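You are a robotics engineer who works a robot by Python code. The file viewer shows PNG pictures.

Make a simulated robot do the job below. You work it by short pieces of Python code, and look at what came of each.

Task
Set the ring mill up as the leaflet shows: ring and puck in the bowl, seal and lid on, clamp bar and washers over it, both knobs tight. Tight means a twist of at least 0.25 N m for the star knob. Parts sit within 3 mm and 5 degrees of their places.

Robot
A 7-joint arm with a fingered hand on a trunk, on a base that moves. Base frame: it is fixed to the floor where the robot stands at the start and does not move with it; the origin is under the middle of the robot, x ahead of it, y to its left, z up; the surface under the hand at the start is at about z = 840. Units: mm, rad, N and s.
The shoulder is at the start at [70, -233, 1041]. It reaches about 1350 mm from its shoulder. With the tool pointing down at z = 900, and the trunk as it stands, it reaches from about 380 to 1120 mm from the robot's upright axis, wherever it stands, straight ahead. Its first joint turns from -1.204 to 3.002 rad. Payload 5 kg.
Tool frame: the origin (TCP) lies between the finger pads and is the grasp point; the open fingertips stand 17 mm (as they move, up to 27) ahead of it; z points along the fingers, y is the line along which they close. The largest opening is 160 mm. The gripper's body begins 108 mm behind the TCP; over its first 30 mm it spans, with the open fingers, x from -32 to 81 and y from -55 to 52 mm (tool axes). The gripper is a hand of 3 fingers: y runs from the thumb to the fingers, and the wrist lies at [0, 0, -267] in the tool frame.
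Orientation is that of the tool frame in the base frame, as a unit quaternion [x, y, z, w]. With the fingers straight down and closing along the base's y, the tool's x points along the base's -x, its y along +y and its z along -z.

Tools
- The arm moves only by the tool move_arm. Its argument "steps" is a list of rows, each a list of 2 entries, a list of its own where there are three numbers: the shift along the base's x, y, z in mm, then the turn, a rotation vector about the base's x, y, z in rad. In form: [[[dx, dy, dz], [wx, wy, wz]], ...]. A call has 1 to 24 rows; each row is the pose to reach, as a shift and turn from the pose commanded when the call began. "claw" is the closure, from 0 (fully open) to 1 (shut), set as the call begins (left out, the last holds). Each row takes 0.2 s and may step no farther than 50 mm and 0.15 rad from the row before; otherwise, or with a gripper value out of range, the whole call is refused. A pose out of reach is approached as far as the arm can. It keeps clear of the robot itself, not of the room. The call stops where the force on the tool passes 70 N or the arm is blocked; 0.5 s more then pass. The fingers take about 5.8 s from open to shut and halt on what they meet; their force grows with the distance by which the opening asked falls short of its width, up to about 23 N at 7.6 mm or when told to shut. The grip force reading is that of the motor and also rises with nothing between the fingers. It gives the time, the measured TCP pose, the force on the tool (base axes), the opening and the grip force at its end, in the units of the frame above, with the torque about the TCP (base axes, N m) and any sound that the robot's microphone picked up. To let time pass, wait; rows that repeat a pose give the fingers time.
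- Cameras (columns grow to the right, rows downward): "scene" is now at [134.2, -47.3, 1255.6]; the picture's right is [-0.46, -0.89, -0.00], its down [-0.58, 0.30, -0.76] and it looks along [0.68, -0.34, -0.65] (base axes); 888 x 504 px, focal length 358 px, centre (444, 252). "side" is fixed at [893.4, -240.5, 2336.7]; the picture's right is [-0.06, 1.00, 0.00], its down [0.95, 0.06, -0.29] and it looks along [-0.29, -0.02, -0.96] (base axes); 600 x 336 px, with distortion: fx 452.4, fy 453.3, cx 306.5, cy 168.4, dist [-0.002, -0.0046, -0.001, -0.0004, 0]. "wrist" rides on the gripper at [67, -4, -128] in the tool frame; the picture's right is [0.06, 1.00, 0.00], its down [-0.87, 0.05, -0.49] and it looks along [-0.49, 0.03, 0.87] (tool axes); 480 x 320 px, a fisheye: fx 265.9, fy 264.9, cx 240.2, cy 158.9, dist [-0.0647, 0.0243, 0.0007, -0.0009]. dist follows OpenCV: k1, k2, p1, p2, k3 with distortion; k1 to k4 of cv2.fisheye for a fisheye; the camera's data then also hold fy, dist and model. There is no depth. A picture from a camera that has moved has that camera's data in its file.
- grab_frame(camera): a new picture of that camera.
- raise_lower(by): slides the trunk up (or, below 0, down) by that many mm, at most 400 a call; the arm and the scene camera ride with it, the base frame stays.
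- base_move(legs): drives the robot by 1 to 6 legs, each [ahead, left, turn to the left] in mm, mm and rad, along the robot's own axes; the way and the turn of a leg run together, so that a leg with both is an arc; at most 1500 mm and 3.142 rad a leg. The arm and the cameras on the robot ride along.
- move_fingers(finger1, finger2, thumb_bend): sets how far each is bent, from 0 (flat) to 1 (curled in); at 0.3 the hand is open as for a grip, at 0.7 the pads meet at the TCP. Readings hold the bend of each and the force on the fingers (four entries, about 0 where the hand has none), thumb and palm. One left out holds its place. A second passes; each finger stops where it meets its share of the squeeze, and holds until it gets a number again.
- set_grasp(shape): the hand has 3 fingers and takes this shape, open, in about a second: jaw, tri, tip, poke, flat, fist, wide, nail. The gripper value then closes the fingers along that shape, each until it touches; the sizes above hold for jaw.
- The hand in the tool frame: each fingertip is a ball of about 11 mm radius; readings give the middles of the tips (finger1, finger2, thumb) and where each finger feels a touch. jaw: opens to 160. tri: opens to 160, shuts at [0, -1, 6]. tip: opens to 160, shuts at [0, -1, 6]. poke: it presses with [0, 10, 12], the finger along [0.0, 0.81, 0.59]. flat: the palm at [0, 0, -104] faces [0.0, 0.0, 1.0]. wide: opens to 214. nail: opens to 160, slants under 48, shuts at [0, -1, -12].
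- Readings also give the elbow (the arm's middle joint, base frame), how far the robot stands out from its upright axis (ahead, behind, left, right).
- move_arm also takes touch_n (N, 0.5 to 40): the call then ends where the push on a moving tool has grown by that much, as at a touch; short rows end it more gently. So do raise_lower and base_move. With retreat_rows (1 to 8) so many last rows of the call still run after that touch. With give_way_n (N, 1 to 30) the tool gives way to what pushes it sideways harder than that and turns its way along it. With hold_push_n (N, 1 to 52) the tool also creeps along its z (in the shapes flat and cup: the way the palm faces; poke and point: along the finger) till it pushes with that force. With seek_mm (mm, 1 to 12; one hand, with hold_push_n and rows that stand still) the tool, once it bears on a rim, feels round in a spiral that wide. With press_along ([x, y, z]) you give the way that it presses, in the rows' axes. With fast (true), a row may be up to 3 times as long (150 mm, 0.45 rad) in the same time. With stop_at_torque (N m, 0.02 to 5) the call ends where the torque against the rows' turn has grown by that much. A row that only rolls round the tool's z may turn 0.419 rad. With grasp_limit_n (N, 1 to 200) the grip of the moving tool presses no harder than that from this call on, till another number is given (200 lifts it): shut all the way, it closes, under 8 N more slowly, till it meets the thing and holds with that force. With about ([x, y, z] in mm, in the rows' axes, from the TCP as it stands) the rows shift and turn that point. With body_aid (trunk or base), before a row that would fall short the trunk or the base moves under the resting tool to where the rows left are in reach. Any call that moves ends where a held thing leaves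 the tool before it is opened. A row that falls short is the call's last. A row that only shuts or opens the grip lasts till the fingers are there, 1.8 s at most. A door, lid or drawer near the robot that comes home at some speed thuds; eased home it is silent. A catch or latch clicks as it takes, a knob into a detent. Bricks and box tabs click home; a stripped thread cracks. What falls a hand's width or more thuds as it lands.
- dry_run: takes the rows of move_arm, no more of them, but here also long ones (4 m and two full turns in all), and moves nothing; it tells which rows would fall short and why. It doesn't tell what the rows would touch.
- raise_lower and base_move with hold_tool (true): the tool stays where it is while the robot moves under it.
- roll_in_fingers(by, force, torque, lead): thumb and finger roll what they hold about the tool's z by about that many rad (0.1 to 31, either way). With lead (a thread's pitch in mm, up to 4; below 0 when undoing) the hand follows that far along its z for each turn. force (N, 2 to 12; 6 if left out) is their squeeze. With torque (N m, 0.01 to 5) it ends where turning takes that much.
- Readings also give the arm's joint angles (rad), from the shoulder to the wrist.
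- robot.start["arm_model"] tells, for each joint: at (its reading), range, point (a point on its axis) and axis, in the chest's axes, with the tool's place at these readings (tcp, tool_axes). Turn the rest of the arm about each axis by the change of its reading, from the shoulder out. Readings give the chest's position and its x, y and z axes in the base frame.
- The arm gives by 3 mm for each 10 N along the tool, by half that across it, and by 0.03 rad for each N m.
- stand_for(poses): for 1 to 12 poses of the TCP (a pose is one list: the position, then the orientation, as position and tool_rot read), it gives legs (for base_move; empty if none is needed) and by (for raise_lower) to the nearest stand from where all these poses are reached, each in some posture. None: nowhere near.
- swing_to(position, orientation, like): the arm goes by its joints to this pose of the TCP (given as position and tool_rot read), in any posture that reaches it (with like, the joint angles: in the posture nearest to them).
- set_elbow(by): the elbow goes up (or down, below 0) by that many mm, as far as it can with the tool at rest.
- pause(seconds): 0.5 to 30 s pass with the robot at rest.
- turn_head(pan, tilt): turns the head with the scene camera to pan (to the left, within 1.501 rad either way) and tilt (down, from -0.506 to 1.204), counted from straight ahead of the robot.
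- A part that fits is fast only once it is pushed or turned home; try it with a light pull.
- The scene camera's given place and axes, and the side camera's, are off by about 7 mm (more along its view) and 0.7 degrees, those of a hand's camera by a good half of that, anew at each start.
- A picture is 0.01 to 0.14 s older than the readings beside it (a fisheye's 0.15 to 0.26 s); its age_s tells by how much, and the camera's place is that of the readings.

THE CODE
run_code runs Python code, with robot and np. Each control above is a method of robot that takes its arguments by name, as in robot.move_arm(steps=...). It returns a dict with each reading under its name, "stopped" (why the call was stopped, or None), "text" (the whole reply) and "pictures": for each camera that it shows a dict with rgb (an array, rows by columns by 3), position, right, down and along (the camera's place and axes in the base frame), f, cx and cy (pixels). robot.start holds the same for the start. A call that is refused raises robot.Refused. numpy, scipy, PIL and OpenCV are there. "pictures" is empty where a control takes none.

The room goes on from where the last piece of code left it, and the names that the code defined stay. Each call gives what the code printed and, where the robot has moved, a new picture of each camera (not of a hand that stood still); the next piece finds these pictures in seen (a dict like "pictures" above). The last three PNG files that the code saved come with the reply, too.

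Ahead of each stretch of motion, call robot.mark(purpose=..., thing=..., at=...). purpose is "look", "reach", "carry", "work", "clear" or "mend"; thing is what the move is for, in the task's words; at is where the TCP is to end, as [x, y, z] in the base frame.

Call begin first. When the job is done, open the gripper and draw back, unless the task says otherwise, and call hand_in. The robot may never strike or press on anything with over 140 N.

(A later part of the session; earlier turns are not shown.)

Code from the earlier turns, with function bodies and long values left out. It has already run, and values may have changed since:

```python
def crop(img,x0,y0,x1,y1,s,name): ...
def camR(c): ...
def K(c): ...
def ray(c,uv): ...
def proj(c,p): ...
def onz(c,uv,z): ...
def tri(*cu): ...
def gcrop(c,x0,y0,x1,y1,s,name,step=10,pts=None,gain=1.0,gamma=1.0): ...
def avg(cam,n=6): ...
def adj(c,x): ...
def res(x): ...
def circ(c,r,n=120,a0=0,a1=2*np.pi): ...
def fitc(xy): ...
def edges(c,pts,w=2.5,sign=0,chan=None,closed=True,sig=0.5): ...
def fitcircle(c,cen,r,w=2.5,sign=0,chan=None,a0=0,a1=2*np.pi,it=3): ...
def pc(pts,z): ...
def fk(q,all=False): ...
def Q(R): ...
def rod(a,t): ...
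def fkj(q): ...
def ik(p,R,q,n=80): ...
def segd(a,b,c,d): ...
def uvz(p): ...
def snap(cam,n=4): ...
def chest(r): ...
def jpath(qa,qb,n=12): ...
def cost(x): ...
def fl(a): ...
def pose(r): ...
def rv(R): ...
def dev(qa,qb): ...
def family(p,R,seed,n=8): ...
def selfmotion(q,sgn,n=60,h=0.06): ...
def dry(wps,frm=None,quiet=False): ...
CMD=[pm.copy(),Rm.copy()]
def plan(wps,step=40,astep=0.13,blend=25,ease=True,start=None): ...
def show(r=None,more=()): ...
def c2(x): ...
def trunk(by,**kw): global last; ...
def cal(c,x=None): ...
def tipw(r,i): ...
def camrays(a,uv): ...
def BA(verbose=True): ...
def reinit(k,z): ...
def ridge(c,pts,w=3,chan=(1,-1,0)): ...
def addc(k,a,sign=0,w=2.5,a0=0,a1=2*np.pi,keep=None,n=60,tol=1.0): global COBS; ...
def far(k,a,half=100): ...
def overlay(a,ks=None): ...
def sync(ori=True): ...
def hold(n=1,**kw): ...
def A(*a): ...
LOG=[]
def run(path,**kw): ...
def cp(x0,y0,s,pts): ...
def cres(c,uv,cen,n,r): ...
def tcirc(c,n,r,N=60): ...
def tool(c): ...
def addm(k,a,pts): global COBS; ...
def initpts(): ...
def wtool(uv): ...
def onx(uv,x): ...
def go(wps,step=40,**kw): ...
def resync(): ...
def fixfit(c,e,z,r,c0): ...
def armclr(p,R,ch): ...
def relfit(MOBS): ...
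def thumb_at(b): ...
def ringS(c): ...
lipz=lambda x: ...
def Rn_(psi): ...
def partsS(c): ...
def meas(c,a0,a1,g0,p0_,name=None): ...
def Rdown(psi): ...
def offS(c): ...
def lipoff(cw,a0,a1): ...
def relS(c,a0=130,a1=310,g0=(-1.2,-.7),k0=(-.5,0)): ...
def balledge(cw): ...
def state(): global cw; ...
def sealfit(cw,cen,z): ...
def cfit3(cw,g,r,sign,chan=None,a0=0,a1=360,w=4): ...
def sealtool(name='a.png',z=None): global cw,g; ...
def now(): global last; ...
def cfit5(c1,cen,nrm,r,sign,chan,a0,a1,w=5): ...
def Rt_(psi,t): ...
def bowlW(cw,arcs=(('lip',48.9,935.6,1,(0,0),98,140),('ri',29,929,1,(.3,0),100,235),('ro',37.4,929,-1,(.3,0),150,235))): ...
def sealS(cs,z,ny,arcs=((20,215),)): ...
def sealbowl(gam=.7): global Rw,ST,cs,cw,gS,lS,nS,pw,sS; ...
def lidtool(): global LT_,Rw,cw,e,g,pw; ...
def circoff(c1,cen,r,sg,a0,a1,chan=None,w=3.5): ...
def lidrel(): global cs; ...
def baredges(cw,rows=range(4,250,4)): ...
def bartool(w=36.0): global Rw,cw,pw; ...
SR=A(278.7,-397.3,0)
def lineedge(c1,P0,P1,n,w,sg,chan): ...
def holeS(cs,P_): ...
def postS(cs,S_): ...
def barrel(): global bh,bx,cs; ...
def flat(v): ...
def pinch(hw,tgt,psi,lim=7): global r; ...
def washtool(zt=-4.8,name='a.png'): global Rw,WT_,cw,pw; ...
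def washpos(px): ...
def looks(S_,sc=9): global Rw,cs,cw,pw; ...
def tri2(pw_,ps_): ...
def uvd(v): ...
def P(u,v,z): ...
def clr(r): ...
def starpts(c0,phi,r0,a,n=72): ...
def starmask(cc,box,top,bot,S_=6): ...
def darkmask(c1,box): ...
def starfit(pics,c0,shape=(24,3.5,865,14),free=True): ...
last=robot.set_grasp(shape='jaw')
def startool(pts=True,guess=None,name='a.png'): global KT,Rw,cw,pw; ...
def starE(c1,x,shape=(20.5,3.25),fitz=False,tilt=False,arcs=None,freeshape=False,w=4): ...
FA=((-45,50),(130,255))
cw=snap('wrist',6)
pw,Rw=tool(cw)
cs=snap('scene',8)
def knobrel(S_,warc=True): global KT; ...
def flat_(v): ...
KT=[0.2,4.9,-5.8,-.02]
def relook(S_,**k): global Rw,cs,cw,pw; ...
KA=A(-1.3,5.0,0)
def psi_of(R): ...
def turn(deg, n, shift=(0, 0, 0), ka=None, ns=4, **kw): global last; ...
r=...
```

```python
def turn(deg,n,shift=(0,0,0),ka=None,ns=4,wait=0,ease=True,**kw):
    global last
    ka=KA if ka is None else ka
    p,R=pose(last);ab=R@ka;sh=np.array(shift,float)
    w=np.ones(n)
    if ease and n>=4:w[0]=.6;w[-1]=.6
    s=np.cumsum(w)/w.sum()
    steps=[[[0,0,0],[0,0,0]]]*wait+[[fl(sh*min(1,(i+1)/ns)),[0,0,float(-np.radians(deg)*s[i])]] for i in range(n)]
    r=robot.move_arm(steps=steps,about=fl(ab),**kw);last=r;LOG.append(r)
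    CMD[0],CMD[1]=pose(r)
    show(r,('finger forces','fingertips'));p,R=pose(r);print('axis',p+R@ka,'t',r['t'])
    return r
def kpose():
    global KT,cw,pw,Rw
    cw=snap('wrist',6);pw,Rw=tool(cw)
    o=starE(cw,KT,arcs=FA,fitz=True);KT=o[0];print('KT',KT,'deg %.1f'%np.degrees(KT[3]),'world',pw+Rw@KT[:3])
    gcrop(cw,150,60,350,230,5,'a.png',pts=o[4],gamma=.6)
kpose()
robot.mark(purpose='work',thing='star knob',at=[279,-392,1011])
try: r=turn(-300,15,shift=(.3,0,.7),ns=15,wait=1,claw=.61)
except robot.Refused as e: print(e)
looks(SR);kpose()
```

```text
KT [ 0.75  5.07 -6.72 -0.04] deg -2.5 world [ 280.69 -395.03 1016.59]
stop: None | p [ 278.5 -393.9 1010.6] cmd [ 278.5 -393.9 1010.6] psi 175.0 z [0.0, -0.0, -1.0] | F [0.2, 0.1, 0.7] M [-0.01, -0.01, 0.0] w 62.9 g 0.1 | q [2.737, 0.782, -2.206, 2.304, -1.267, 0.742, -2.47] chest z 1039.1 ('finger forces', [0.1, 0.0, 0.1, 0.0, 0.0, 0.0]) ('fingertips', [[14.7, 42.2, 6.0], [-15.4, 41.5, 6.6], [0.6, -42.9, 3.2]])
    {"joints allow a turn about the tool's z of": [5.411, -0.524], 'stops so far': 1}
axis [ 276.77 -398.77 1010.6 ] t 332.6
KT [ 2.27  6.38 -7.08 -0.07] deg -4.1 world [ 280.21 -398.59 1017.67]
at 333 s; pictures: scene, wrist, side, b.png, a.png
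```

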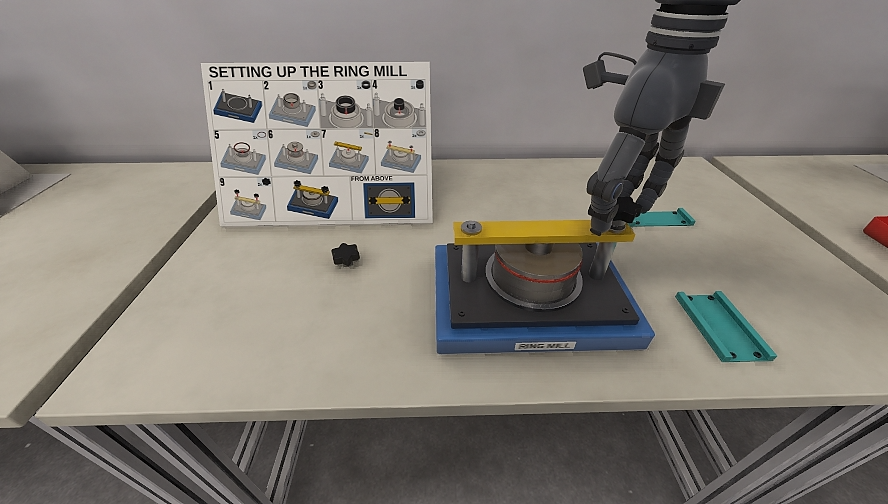

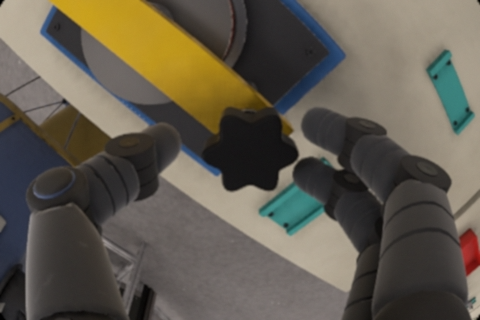

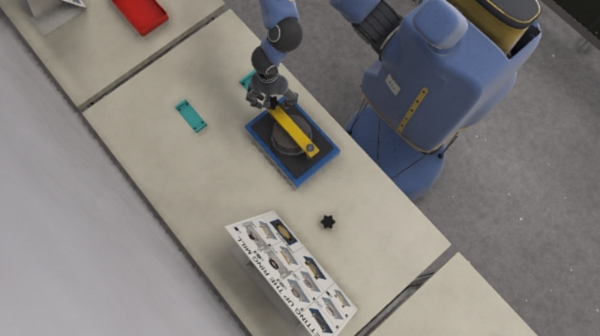

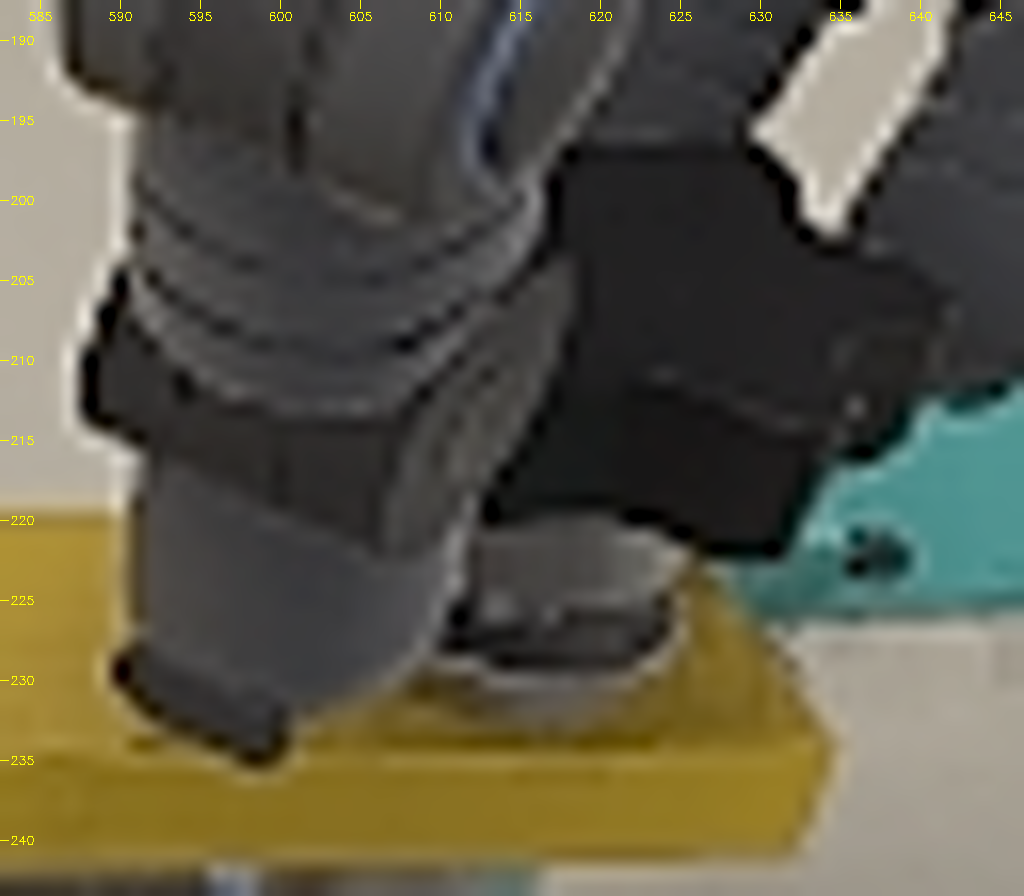

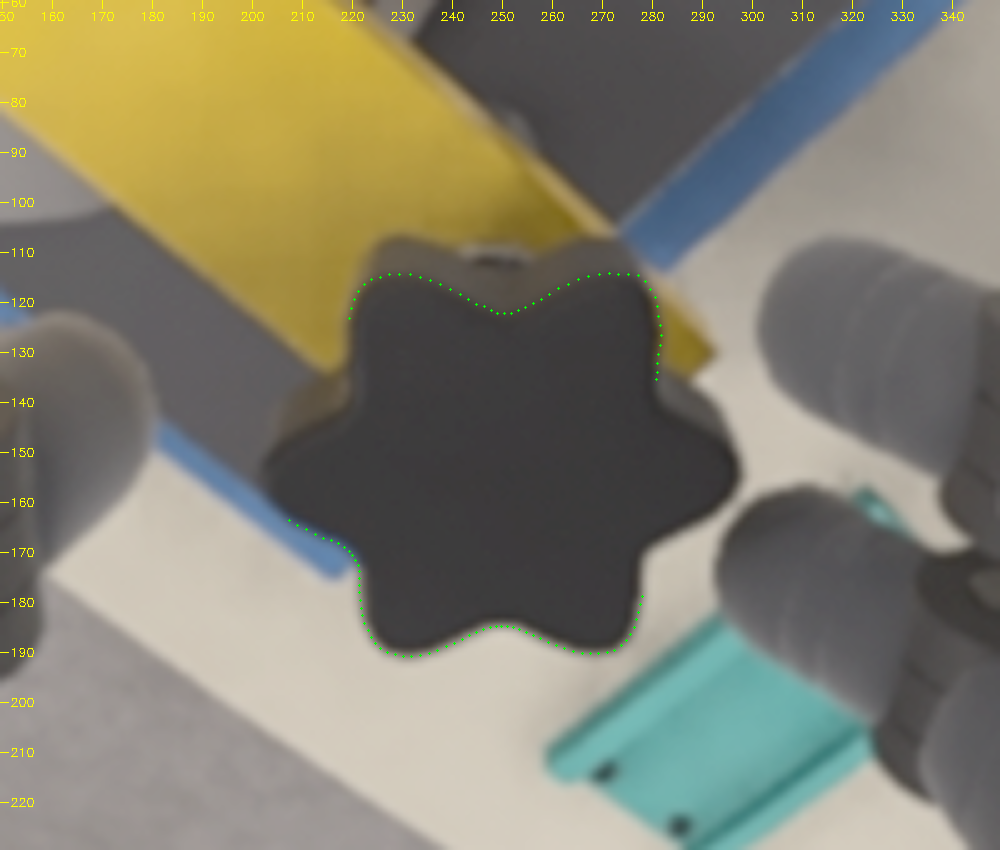

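```python
r=turn(300,20,shift=(.6,-.3,0),wait=1,claw=1,hold_push_n=3,stop_at_torque=0.3)
looks(SR);kpose()
```

```text
stop: None | p [ 273.5 -394.5 1006.4] cmd [ 273.5 -394.5 1006.4] psi -125.5 z [0.006, 0.005, -1.0] | F [4.5, -0.6, 3.8] M [-0.07, -0.13, 0.04] w 38.9 g 22.9 | q [2.532, 0.871, -1.927, 2.306, -1.478, 0.707, 2.758] chest z 1039.2 ('finger forces', [12.6, 10.3, 0.0, 0.0, 17.5, 0.0]) ('fingertips', [[15.3, 28.8, 5.7], [-14.7, 30.7, 6.3], [0.2, -29.1, 4.0]])
    {'touch': [[10.5, 22.6, 6.5], [-12.4, 23.4, 6.2], [-2.5, -20.7, 4.1]], "joints allow a turn about the tool's z of": [0.175, -5.76], 'stops so far': 1}
axis [ 276.82 -398.46 1006.4 ] t 339.2
KT [ 1.64  5.45 -8.72 -0.07] deg -4.1 world [ 280.17 -396.14 1016.57]
at 339 s; pictures: scene, wrist, side, b.png, a.png
```

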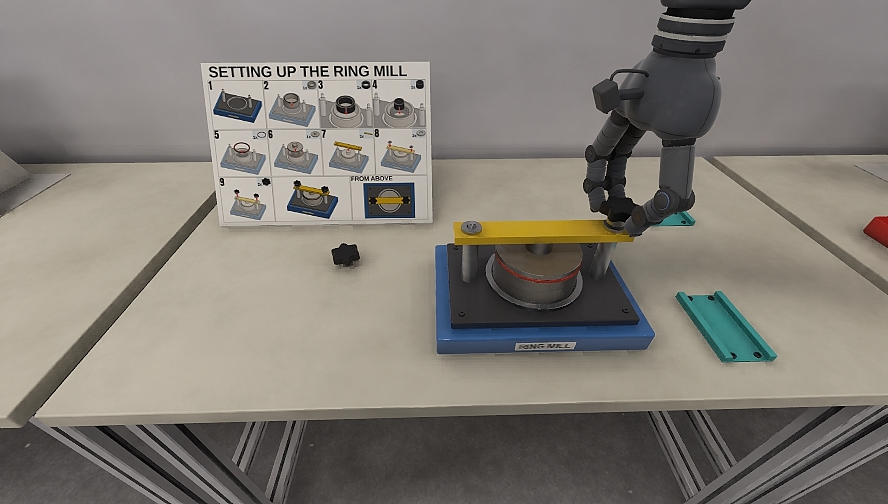

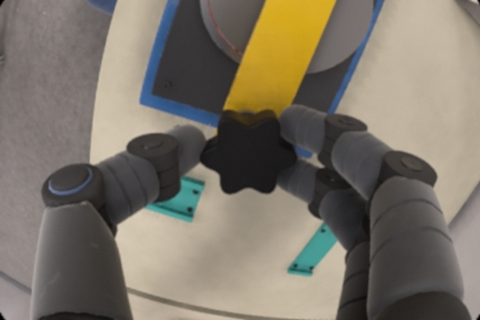

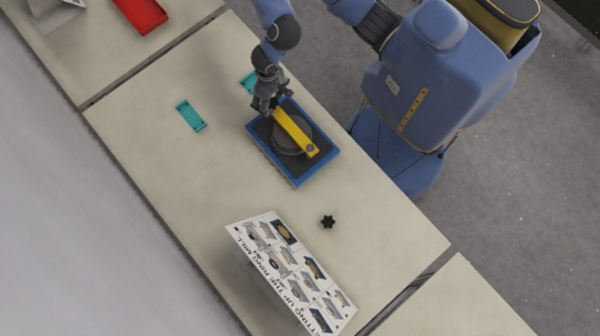

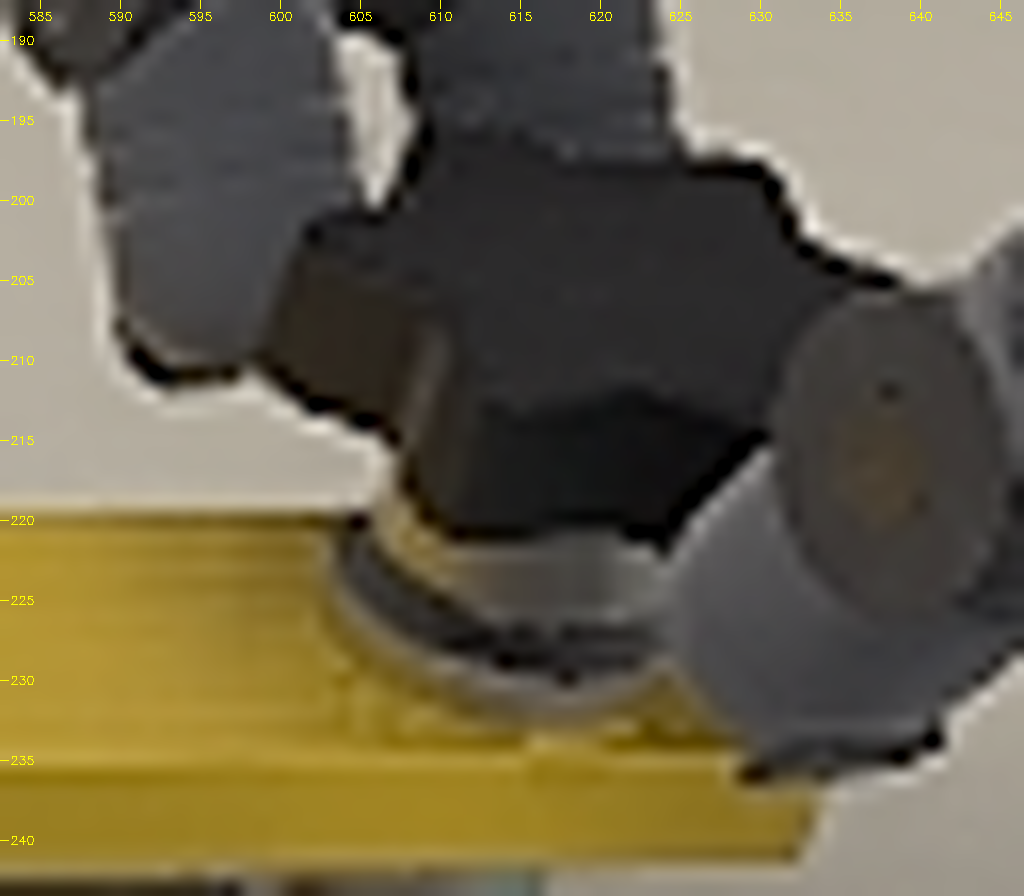

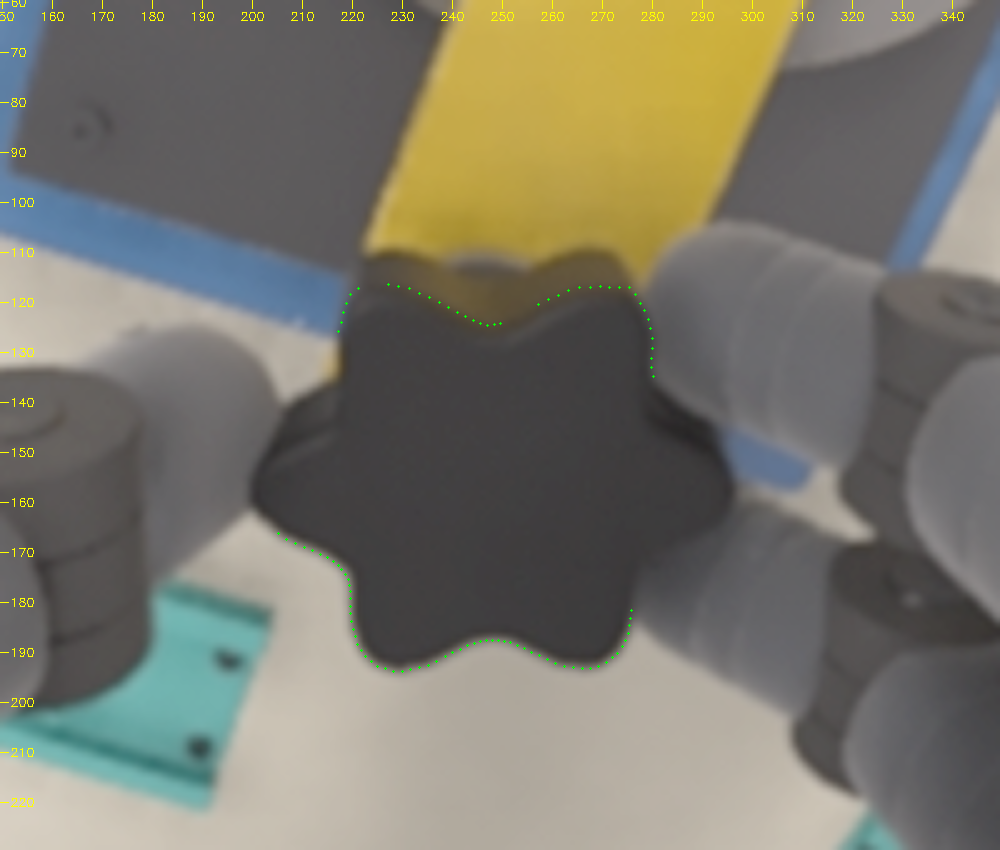

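```python
r=turn(-302,15,shift=(.4,0,2.8),ns=15,wait=1,claw=.61)
kpose()
r=turn(302,20,wait=1,claw=1,hold_push_n=2.5,stop_at_torque=0.3)
looks(SR);kpose()
```

```text
Traceback (most recent call last):
  File "code186", line 1, in <module>
    r=turn(-302,15,shift=(.4,0,2.8),ns=15,wait=1,claw=.61)
  File "code184", line 9, in turn
    r=robot.move_arm(steps=steps,about=fl(ab),**kw);last=r;LOG.append(r)
Refused: row 7 steps farther than a row can; nothing moved
at 339 s; pictures: scene, wrist, side
```

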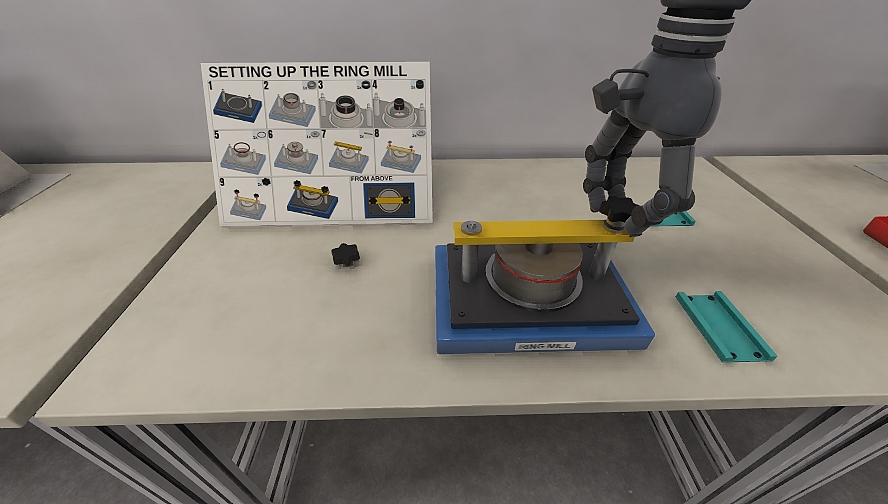

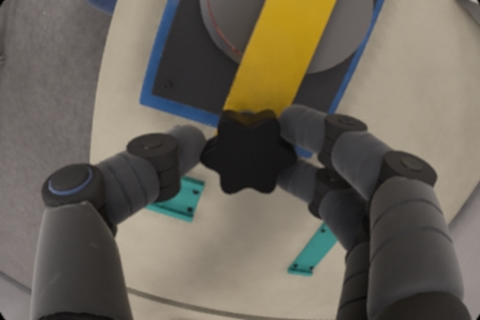

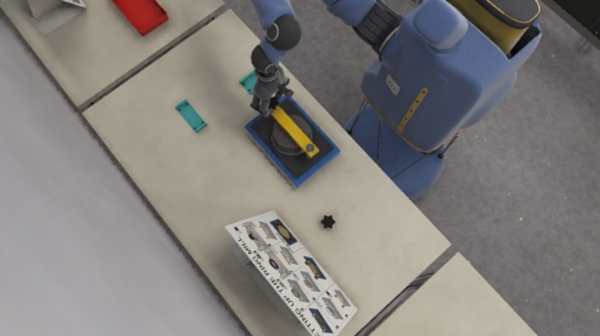

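```python
r=turn(-302,17,shift=(.4,0,2.8),ns=17,wait=1,claw=.61)
kpose()
r=turn(302,20,wait=1,claw=1,hold_push_n=2.5,stop_at_torque=0.3)
looks(SR);kpose()
```

```text
stop: None | p [ 279.4 -393.2 1009.1] cmd [ 279.4 -393.2 1009.1] psi 177.3 z [0.0, 0.004, -1.0] | F [0.0, 0.0, -0.4] M [-0.01, 0.0, -0.01] w 61.9 g 0.1 | q [2.7, 0.799, -2.155, 2.304, -1.306, 0.735, -2.508] chest z 1040.2 ('finger forces', [0.0, 0.0, 0.1, 0.0, 0.0, 0.1]) ('fingertips', [[14.5, 42.5, 6.4], [-14.7, 41.4, 6.3], [0.2, -42.6, 5.1]])
    {"joints allow a turn about the tool's z of": [5.411, -0.524], 'stops so far': 1}
axis [ 277.86 -398.13 1009.08] t 344.9
KT [ 0.6   6.27 -7.23 -0.07] deg -4.1 world [ 280.6  -398.11 1015.25]
stop: None | p [ 274.4 -395.5 1006.9] cmd [ 274.4 -395.5 1006.9] psi -125.1 z [0.003, 0.006, -1.0] | F [0.5, 1.4, 0.3] M [-0.05, -0.03, 0.04] w 37.4 g 19.4 | q [2.529, 0.869, -1.927, 2.306, -1.478, 0.709, 2.754] chest z 1040.2 ('finger forces', [10.5, 10.5, 0.0, 0.0, 20.2, 0.0]) ('fingertips', [[14.1, 29.8, 5.8], [-14.6, 31.3, 6.9], [0.3, -28.1, 4.6]])
    {'touch': [[10.8, 22.8, 6.4], [-12.8, 24.5, 6.3], [-3.2, -20.3, 5.0]], "joints allow a turn about the tool's z of": [0.175, -5.76], 'stops so far': 1}
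axis [ 277.74 -399.44 1006.89] t 351.3
KT [ 1.13  6.01 -8.08 -0.05] deg -2.9 world [ 280.27 -395.11 1015.85]
at 351 s; pictures: scene, wrist, side, b.png, a.png
```

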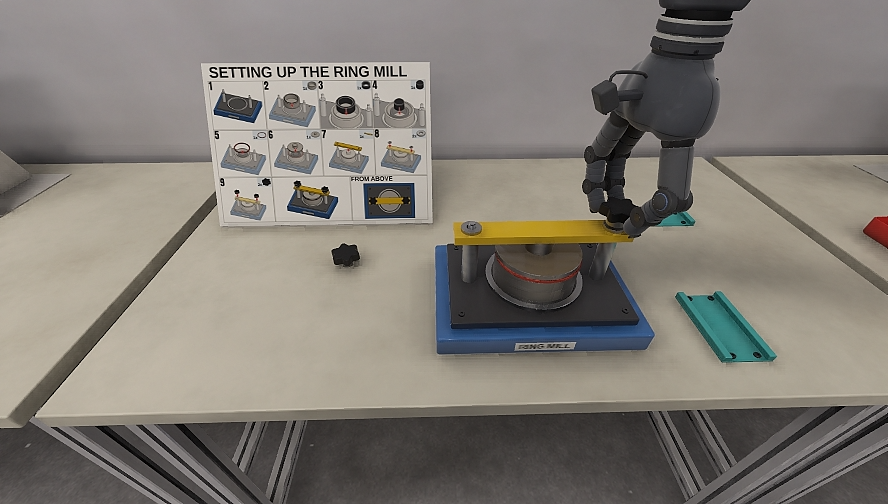

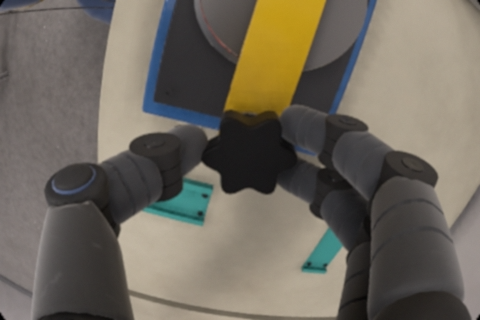

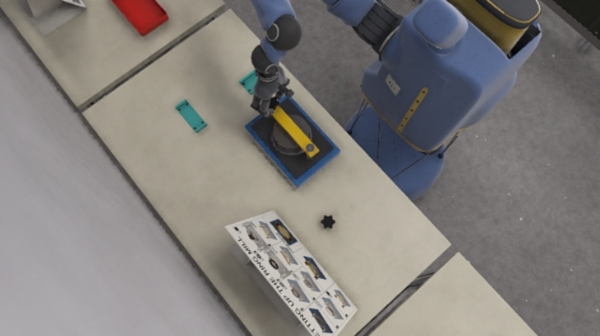

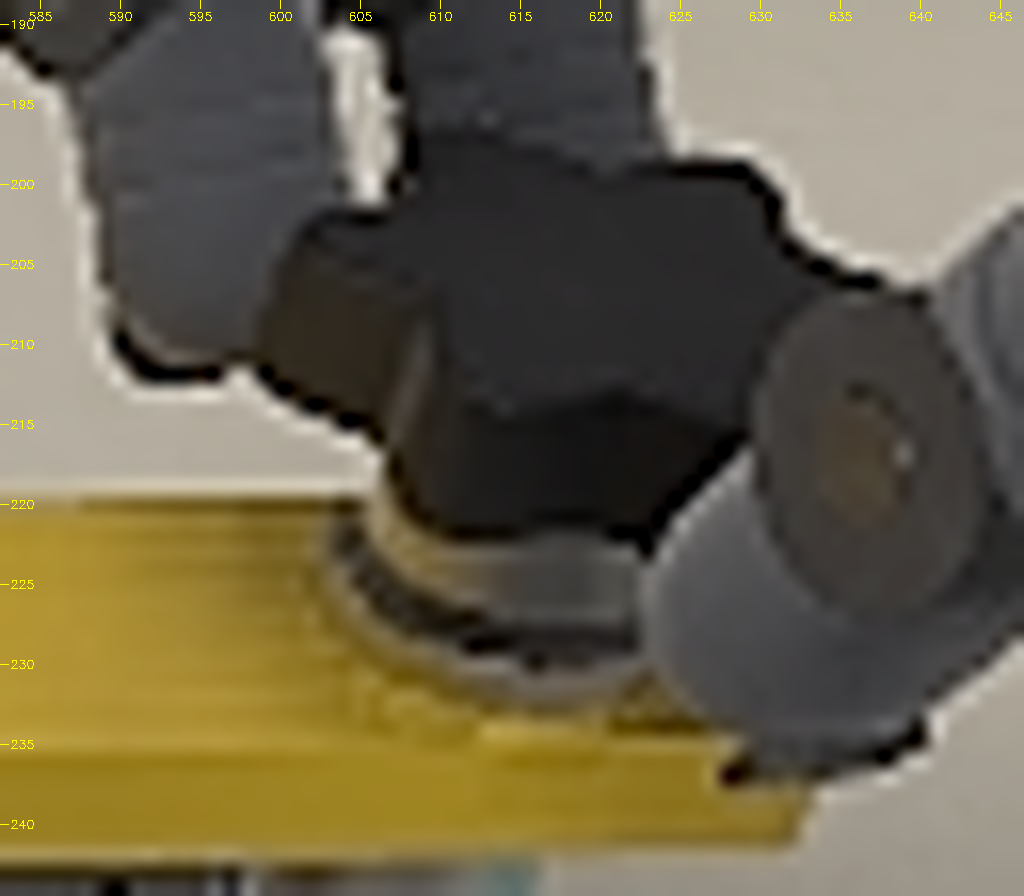

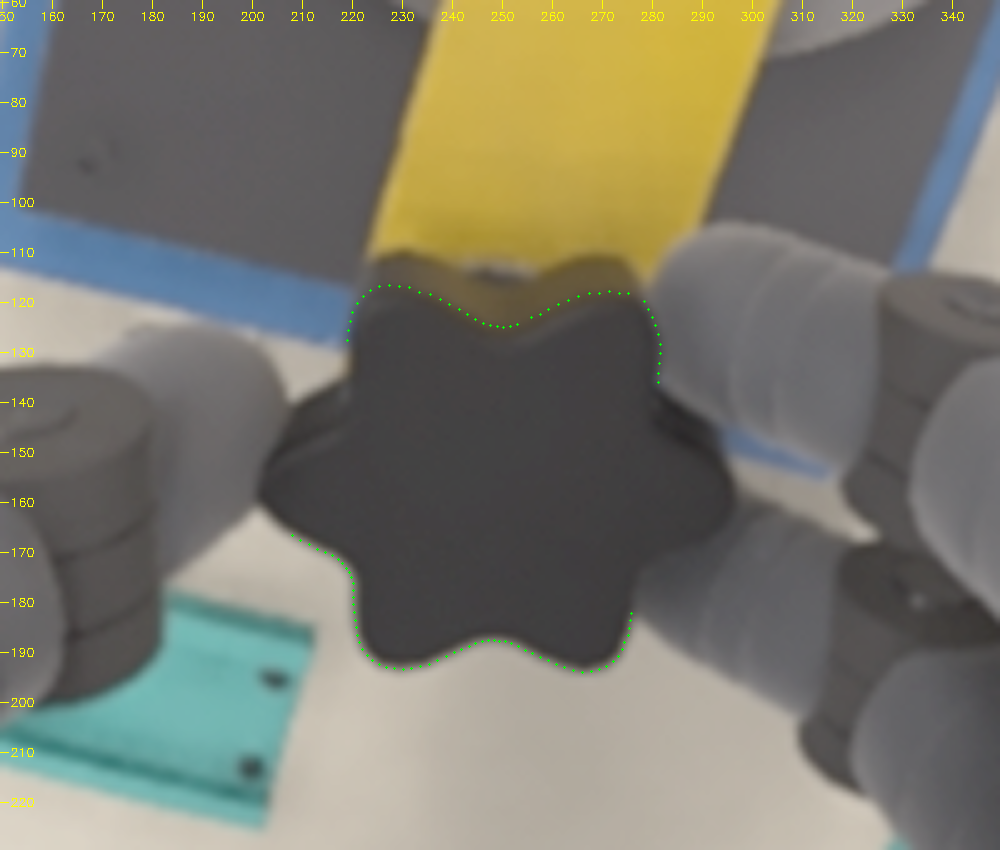

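```python
BAR0=cs
def barview(name='c.png'):
    gcrop(cs,445,185,655,290,6,name,gamma=.8,step=10)
r=turn(-302,17,shift=(.2,0,2.0),ns=17,wait=1,claw=.61)
kpose()
r=turn(302,22,wait=1,claw=1,hold_push_n=2.5,stop_at_torque=0.3)
looks(SR);kpose();barview()
```

```text
stop: None | p [ 278.3 -392.3 1008.3] cmd [ 278.3 -392.3 1008.3] psi 177.4 z [0.004, 0.002, -1.0] | F [0.5, 0.7, -0.5] M [-0.04, -0.01, -0.02] w 62.0 g 0.0 | q [2.728, 0.791, -2.192, 2.307, -1.276, 0.737, -2.506] chest z 1040.3 ('finger forces', [0.0, 0.0, 0.0, 0.0, 0.0, 0.1]) ('fingertips', [[15.0, 41.4, 6.3], [-14.9, 41.9, 5.3], [0.1, -43.0, 5.3]])
    {"joints allow a turn about the tool's z of": [5.411, -0.524], 'stops so far': 1}
axis [ 276.77 -397.23 1008.28] t 356.2
KT [ 1.09  6.4  -6.33 -0.04] deg -2.1 world [ 279.15 -398.97 1015.1 ]
stop: None | p [ 274.1 -394.1 1007.5] cmd [ 274.1 -394.1 1007.5] psi -125.3 z [0.006, 0.005, -1.0] | F [1.3, 0.7, 0.6] M [-0.07, -0.04, 0.0] w 37.2 g 22.9 | q [2.531, 0.871, -1.925, 2.307, -1.478, 0.705, 2.759] chest z 1040.3 ('finger forces', [11.5, 11.3, 0.0, 0.0, 21.4, 0.0]) ('fingertips', [[15.3, 29.6, 6.2], [-15.5, 31.0, 6.0], [0.1, -27.9, 4.6]])
    {'touch': [[11.1, 23.0, 5.1], [-11.4, 22.9, 5.5], [-1.1, -19.9, 4.2]], "joints allow a turn about the tool's z of": [0.175, -5.76], 'stops so far': 1}
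axis [ 277.43 -398.05 1007.5 ] t 362.7
KT [ 1.61  6.01 -7.   -0.02] deg -1.3 world [ 279.97 -395.51 1014.  ]
at 363 s; pictures: scene, wrist, side, b.png, a.png, c.png
```

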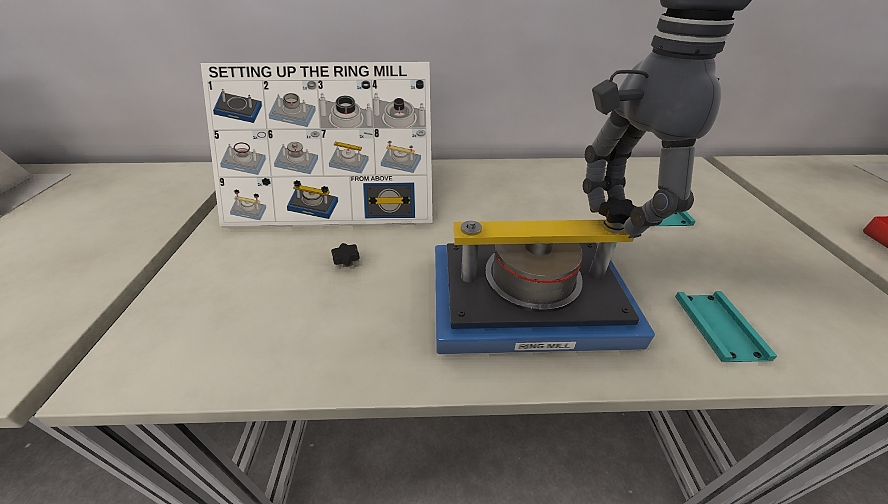

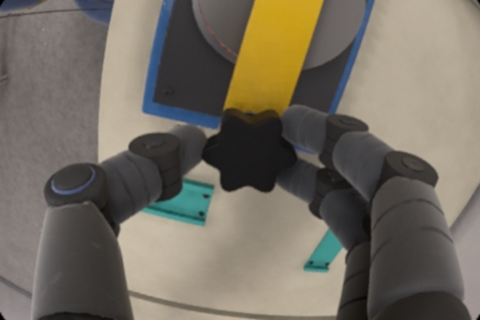

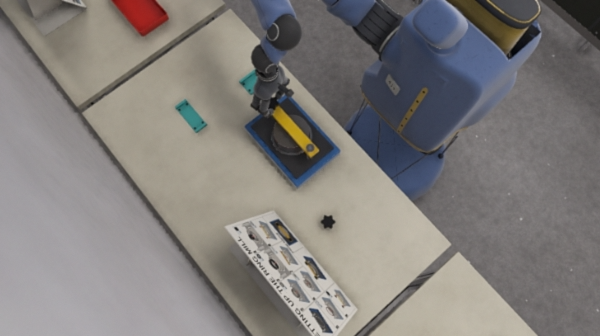

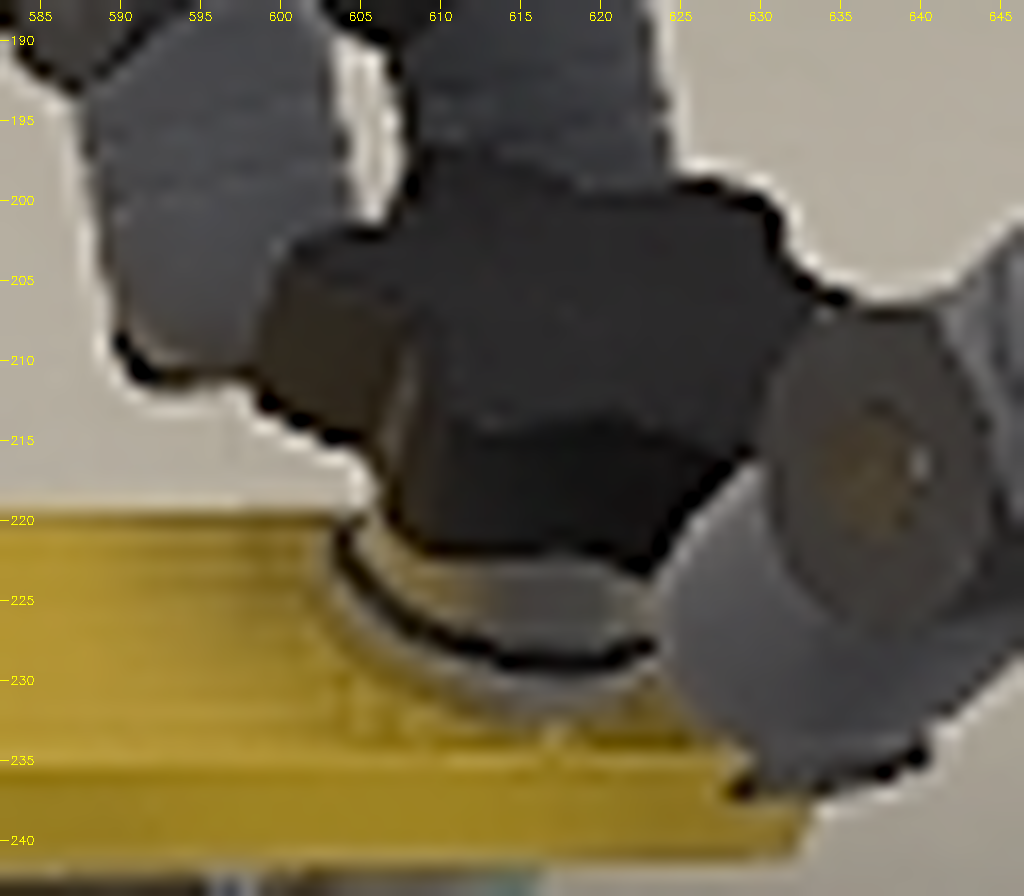

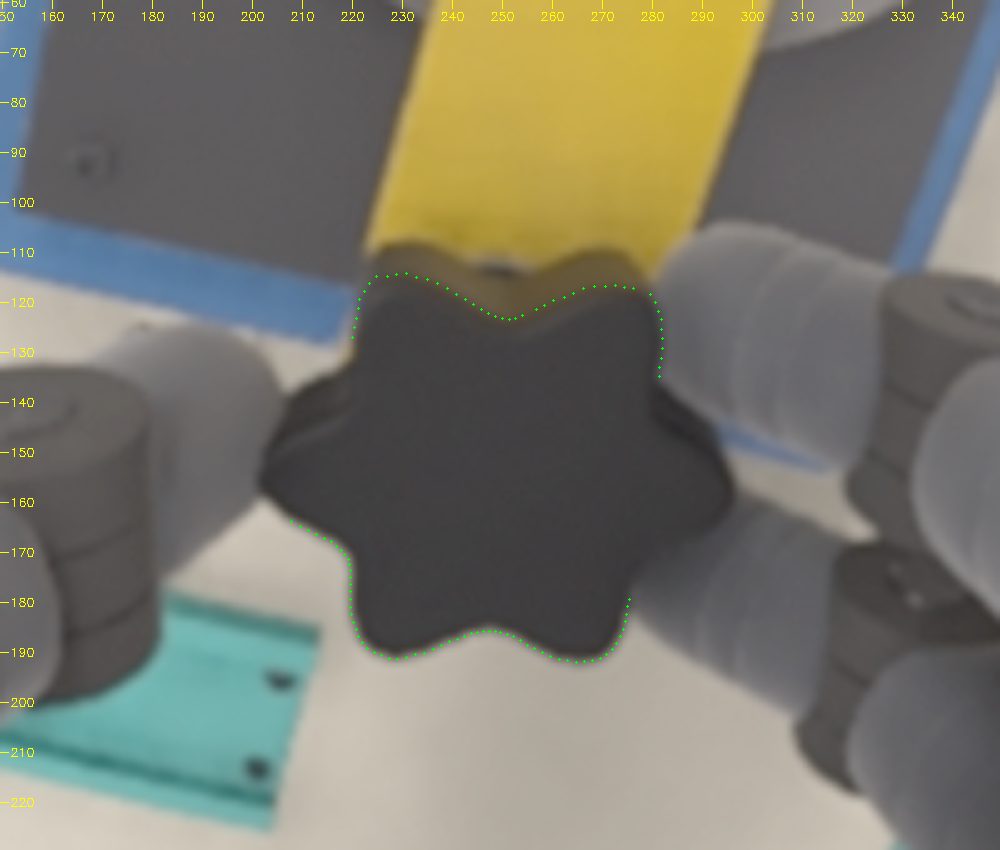

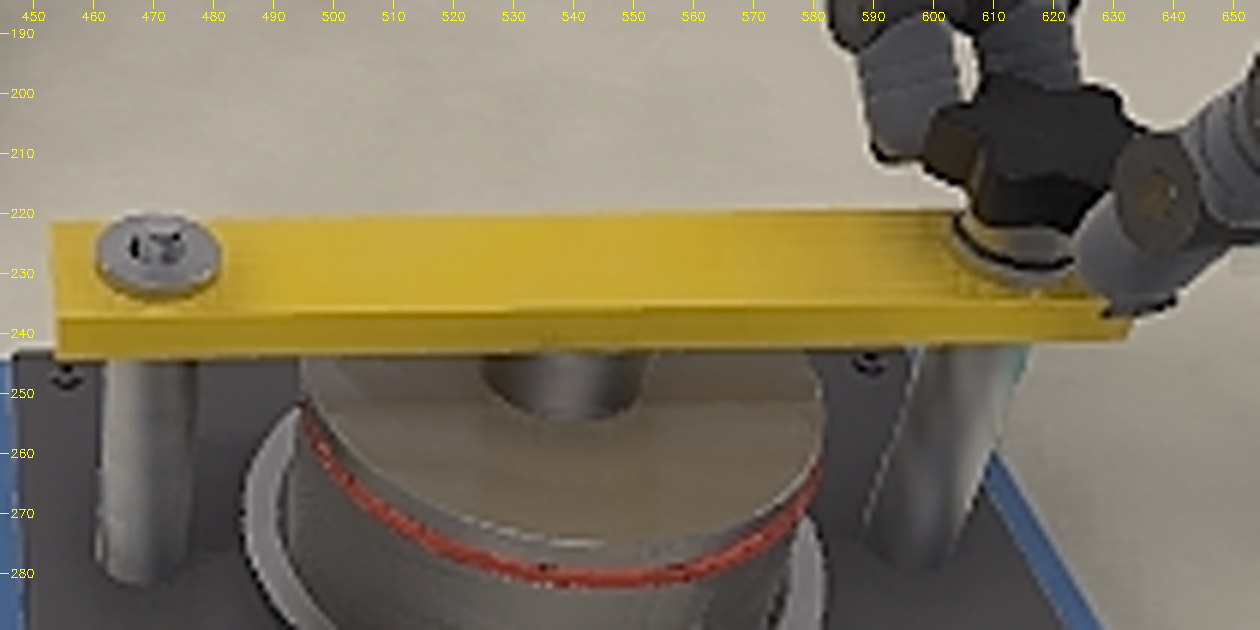

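```python
r=turn(-301,17,shift=(.1,0,.8),ns=17,wait=1,claw=.61)
kpose()
r=turn(151,19,wait=1,claw=1,hold_push_n=2.5,stop_at_torque=0.35,ease=False)
if not r['stopped'] and abs(r['moment'][2])<.15:
    r=turn(150,19,hold_push_n=2.5,stop_at_torque=0.35,ease=False)
looks(SR);kpose();barview()
```

```text
stop: None | p [ 279.3 -393.3 1006.7] cmd [ 279.3 -393.3 1006.7] psi 176.2 z [0.0, 0.004, -1.0] | F [0.3, -0.2, 0.6] M [0.0, -0.03, -0.01] w 62.3 g 0.1 | q [2.724, 0.789, -2.192, 2.306, -1.276, 0.737, -2.489] chest z 1040.1 ('finger forces', [0.0, 0.0, 0.0, 0.0, 0.1, 0.1]) ('fingertips', [[15.0, 41.3, 6.3], [-15.0, 42.1, 4.9], [0.1, -43.0, 4.9]])
    {"joints allow a turn about the tool's z of": [5.411, -0.524], 'stops so far': 1}
axis [ 277.67 -398.2  1006.68] t 367.6
KT [ 1.24  6.77 -6.69 -0.02] deg -1.0 world [ 281.   -401.34 1012.06]
stop: None | p [ 278.4 -402.7 1006.2] cmd [ 278.4 -402.7 1006.2] psi 25.0 z [0.0, 0.008, -1.0] | F [3.2, 0.1, 1.1] M [-0.01, -0.04, 0.04] w 37.4 g 23.1 | q [2.581, 0.85, -2.012, 2.286, -1.433, 0.709, 0.113] chest z 1040.0 ('finger forces', [10.5, 11.6, 0.0, 0.0, 23.1, 0.0]) ('fingertips', [[15.4, 28.8, 5.6], [-14.5, 30.1, 5.8], [-0.1, -29.0, 4.2]])
    {'touch': [[11.1, 23.0, 5.3], [-10.8, 23.7, 6.1], [-0.7, -19.9, 4.3]], "joints allow a turn about the tool's z of": [2.793, -3.142], 'stops so far': 1}
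axis [ 277.47 -397.62 1006.24] t 373.6
stop: None | p [ 273.3 -393.4 1005.1] cmd [ 273.3 -393.4 1005.1] psi -125.2 z [0.007, -0.001, -1.0] | F [0.8, -5.5, 4.0] M [-0.08, -0.03, 0.11] w 37.3 g 23.1 | q [2.529, 0.869, -1.922, 2.311, -1.478, 0.702, 2.763] chest z 1040.1 ('finger forces', [12.1, 13.3, 0.0, 0.0, 19.9, 0.0]) ('fingertips', [[15.4, 28.8, 5.6], [-14.8, 30.5, 5.1], [-0.1, -29.0, 4.2]])
    {'touch': [[11.1, 23.3, 5.3], [-10.8, 24.4, 5.6], [-1.4, -19.9, 5.1]], "joints allow a turn about the tool's z of": [0.175, -5.76], 'stops so far': 1}
axis [ 276.63 -397.35 1005.13] t 377.9
KT [ 1.45  5.95 -7.53 -0.02] deg -0.9 world [ 279.95 -395.59 1011.52]
at 378 s; pictures: scene, wrist, side, b.png, a.png, c.png
```

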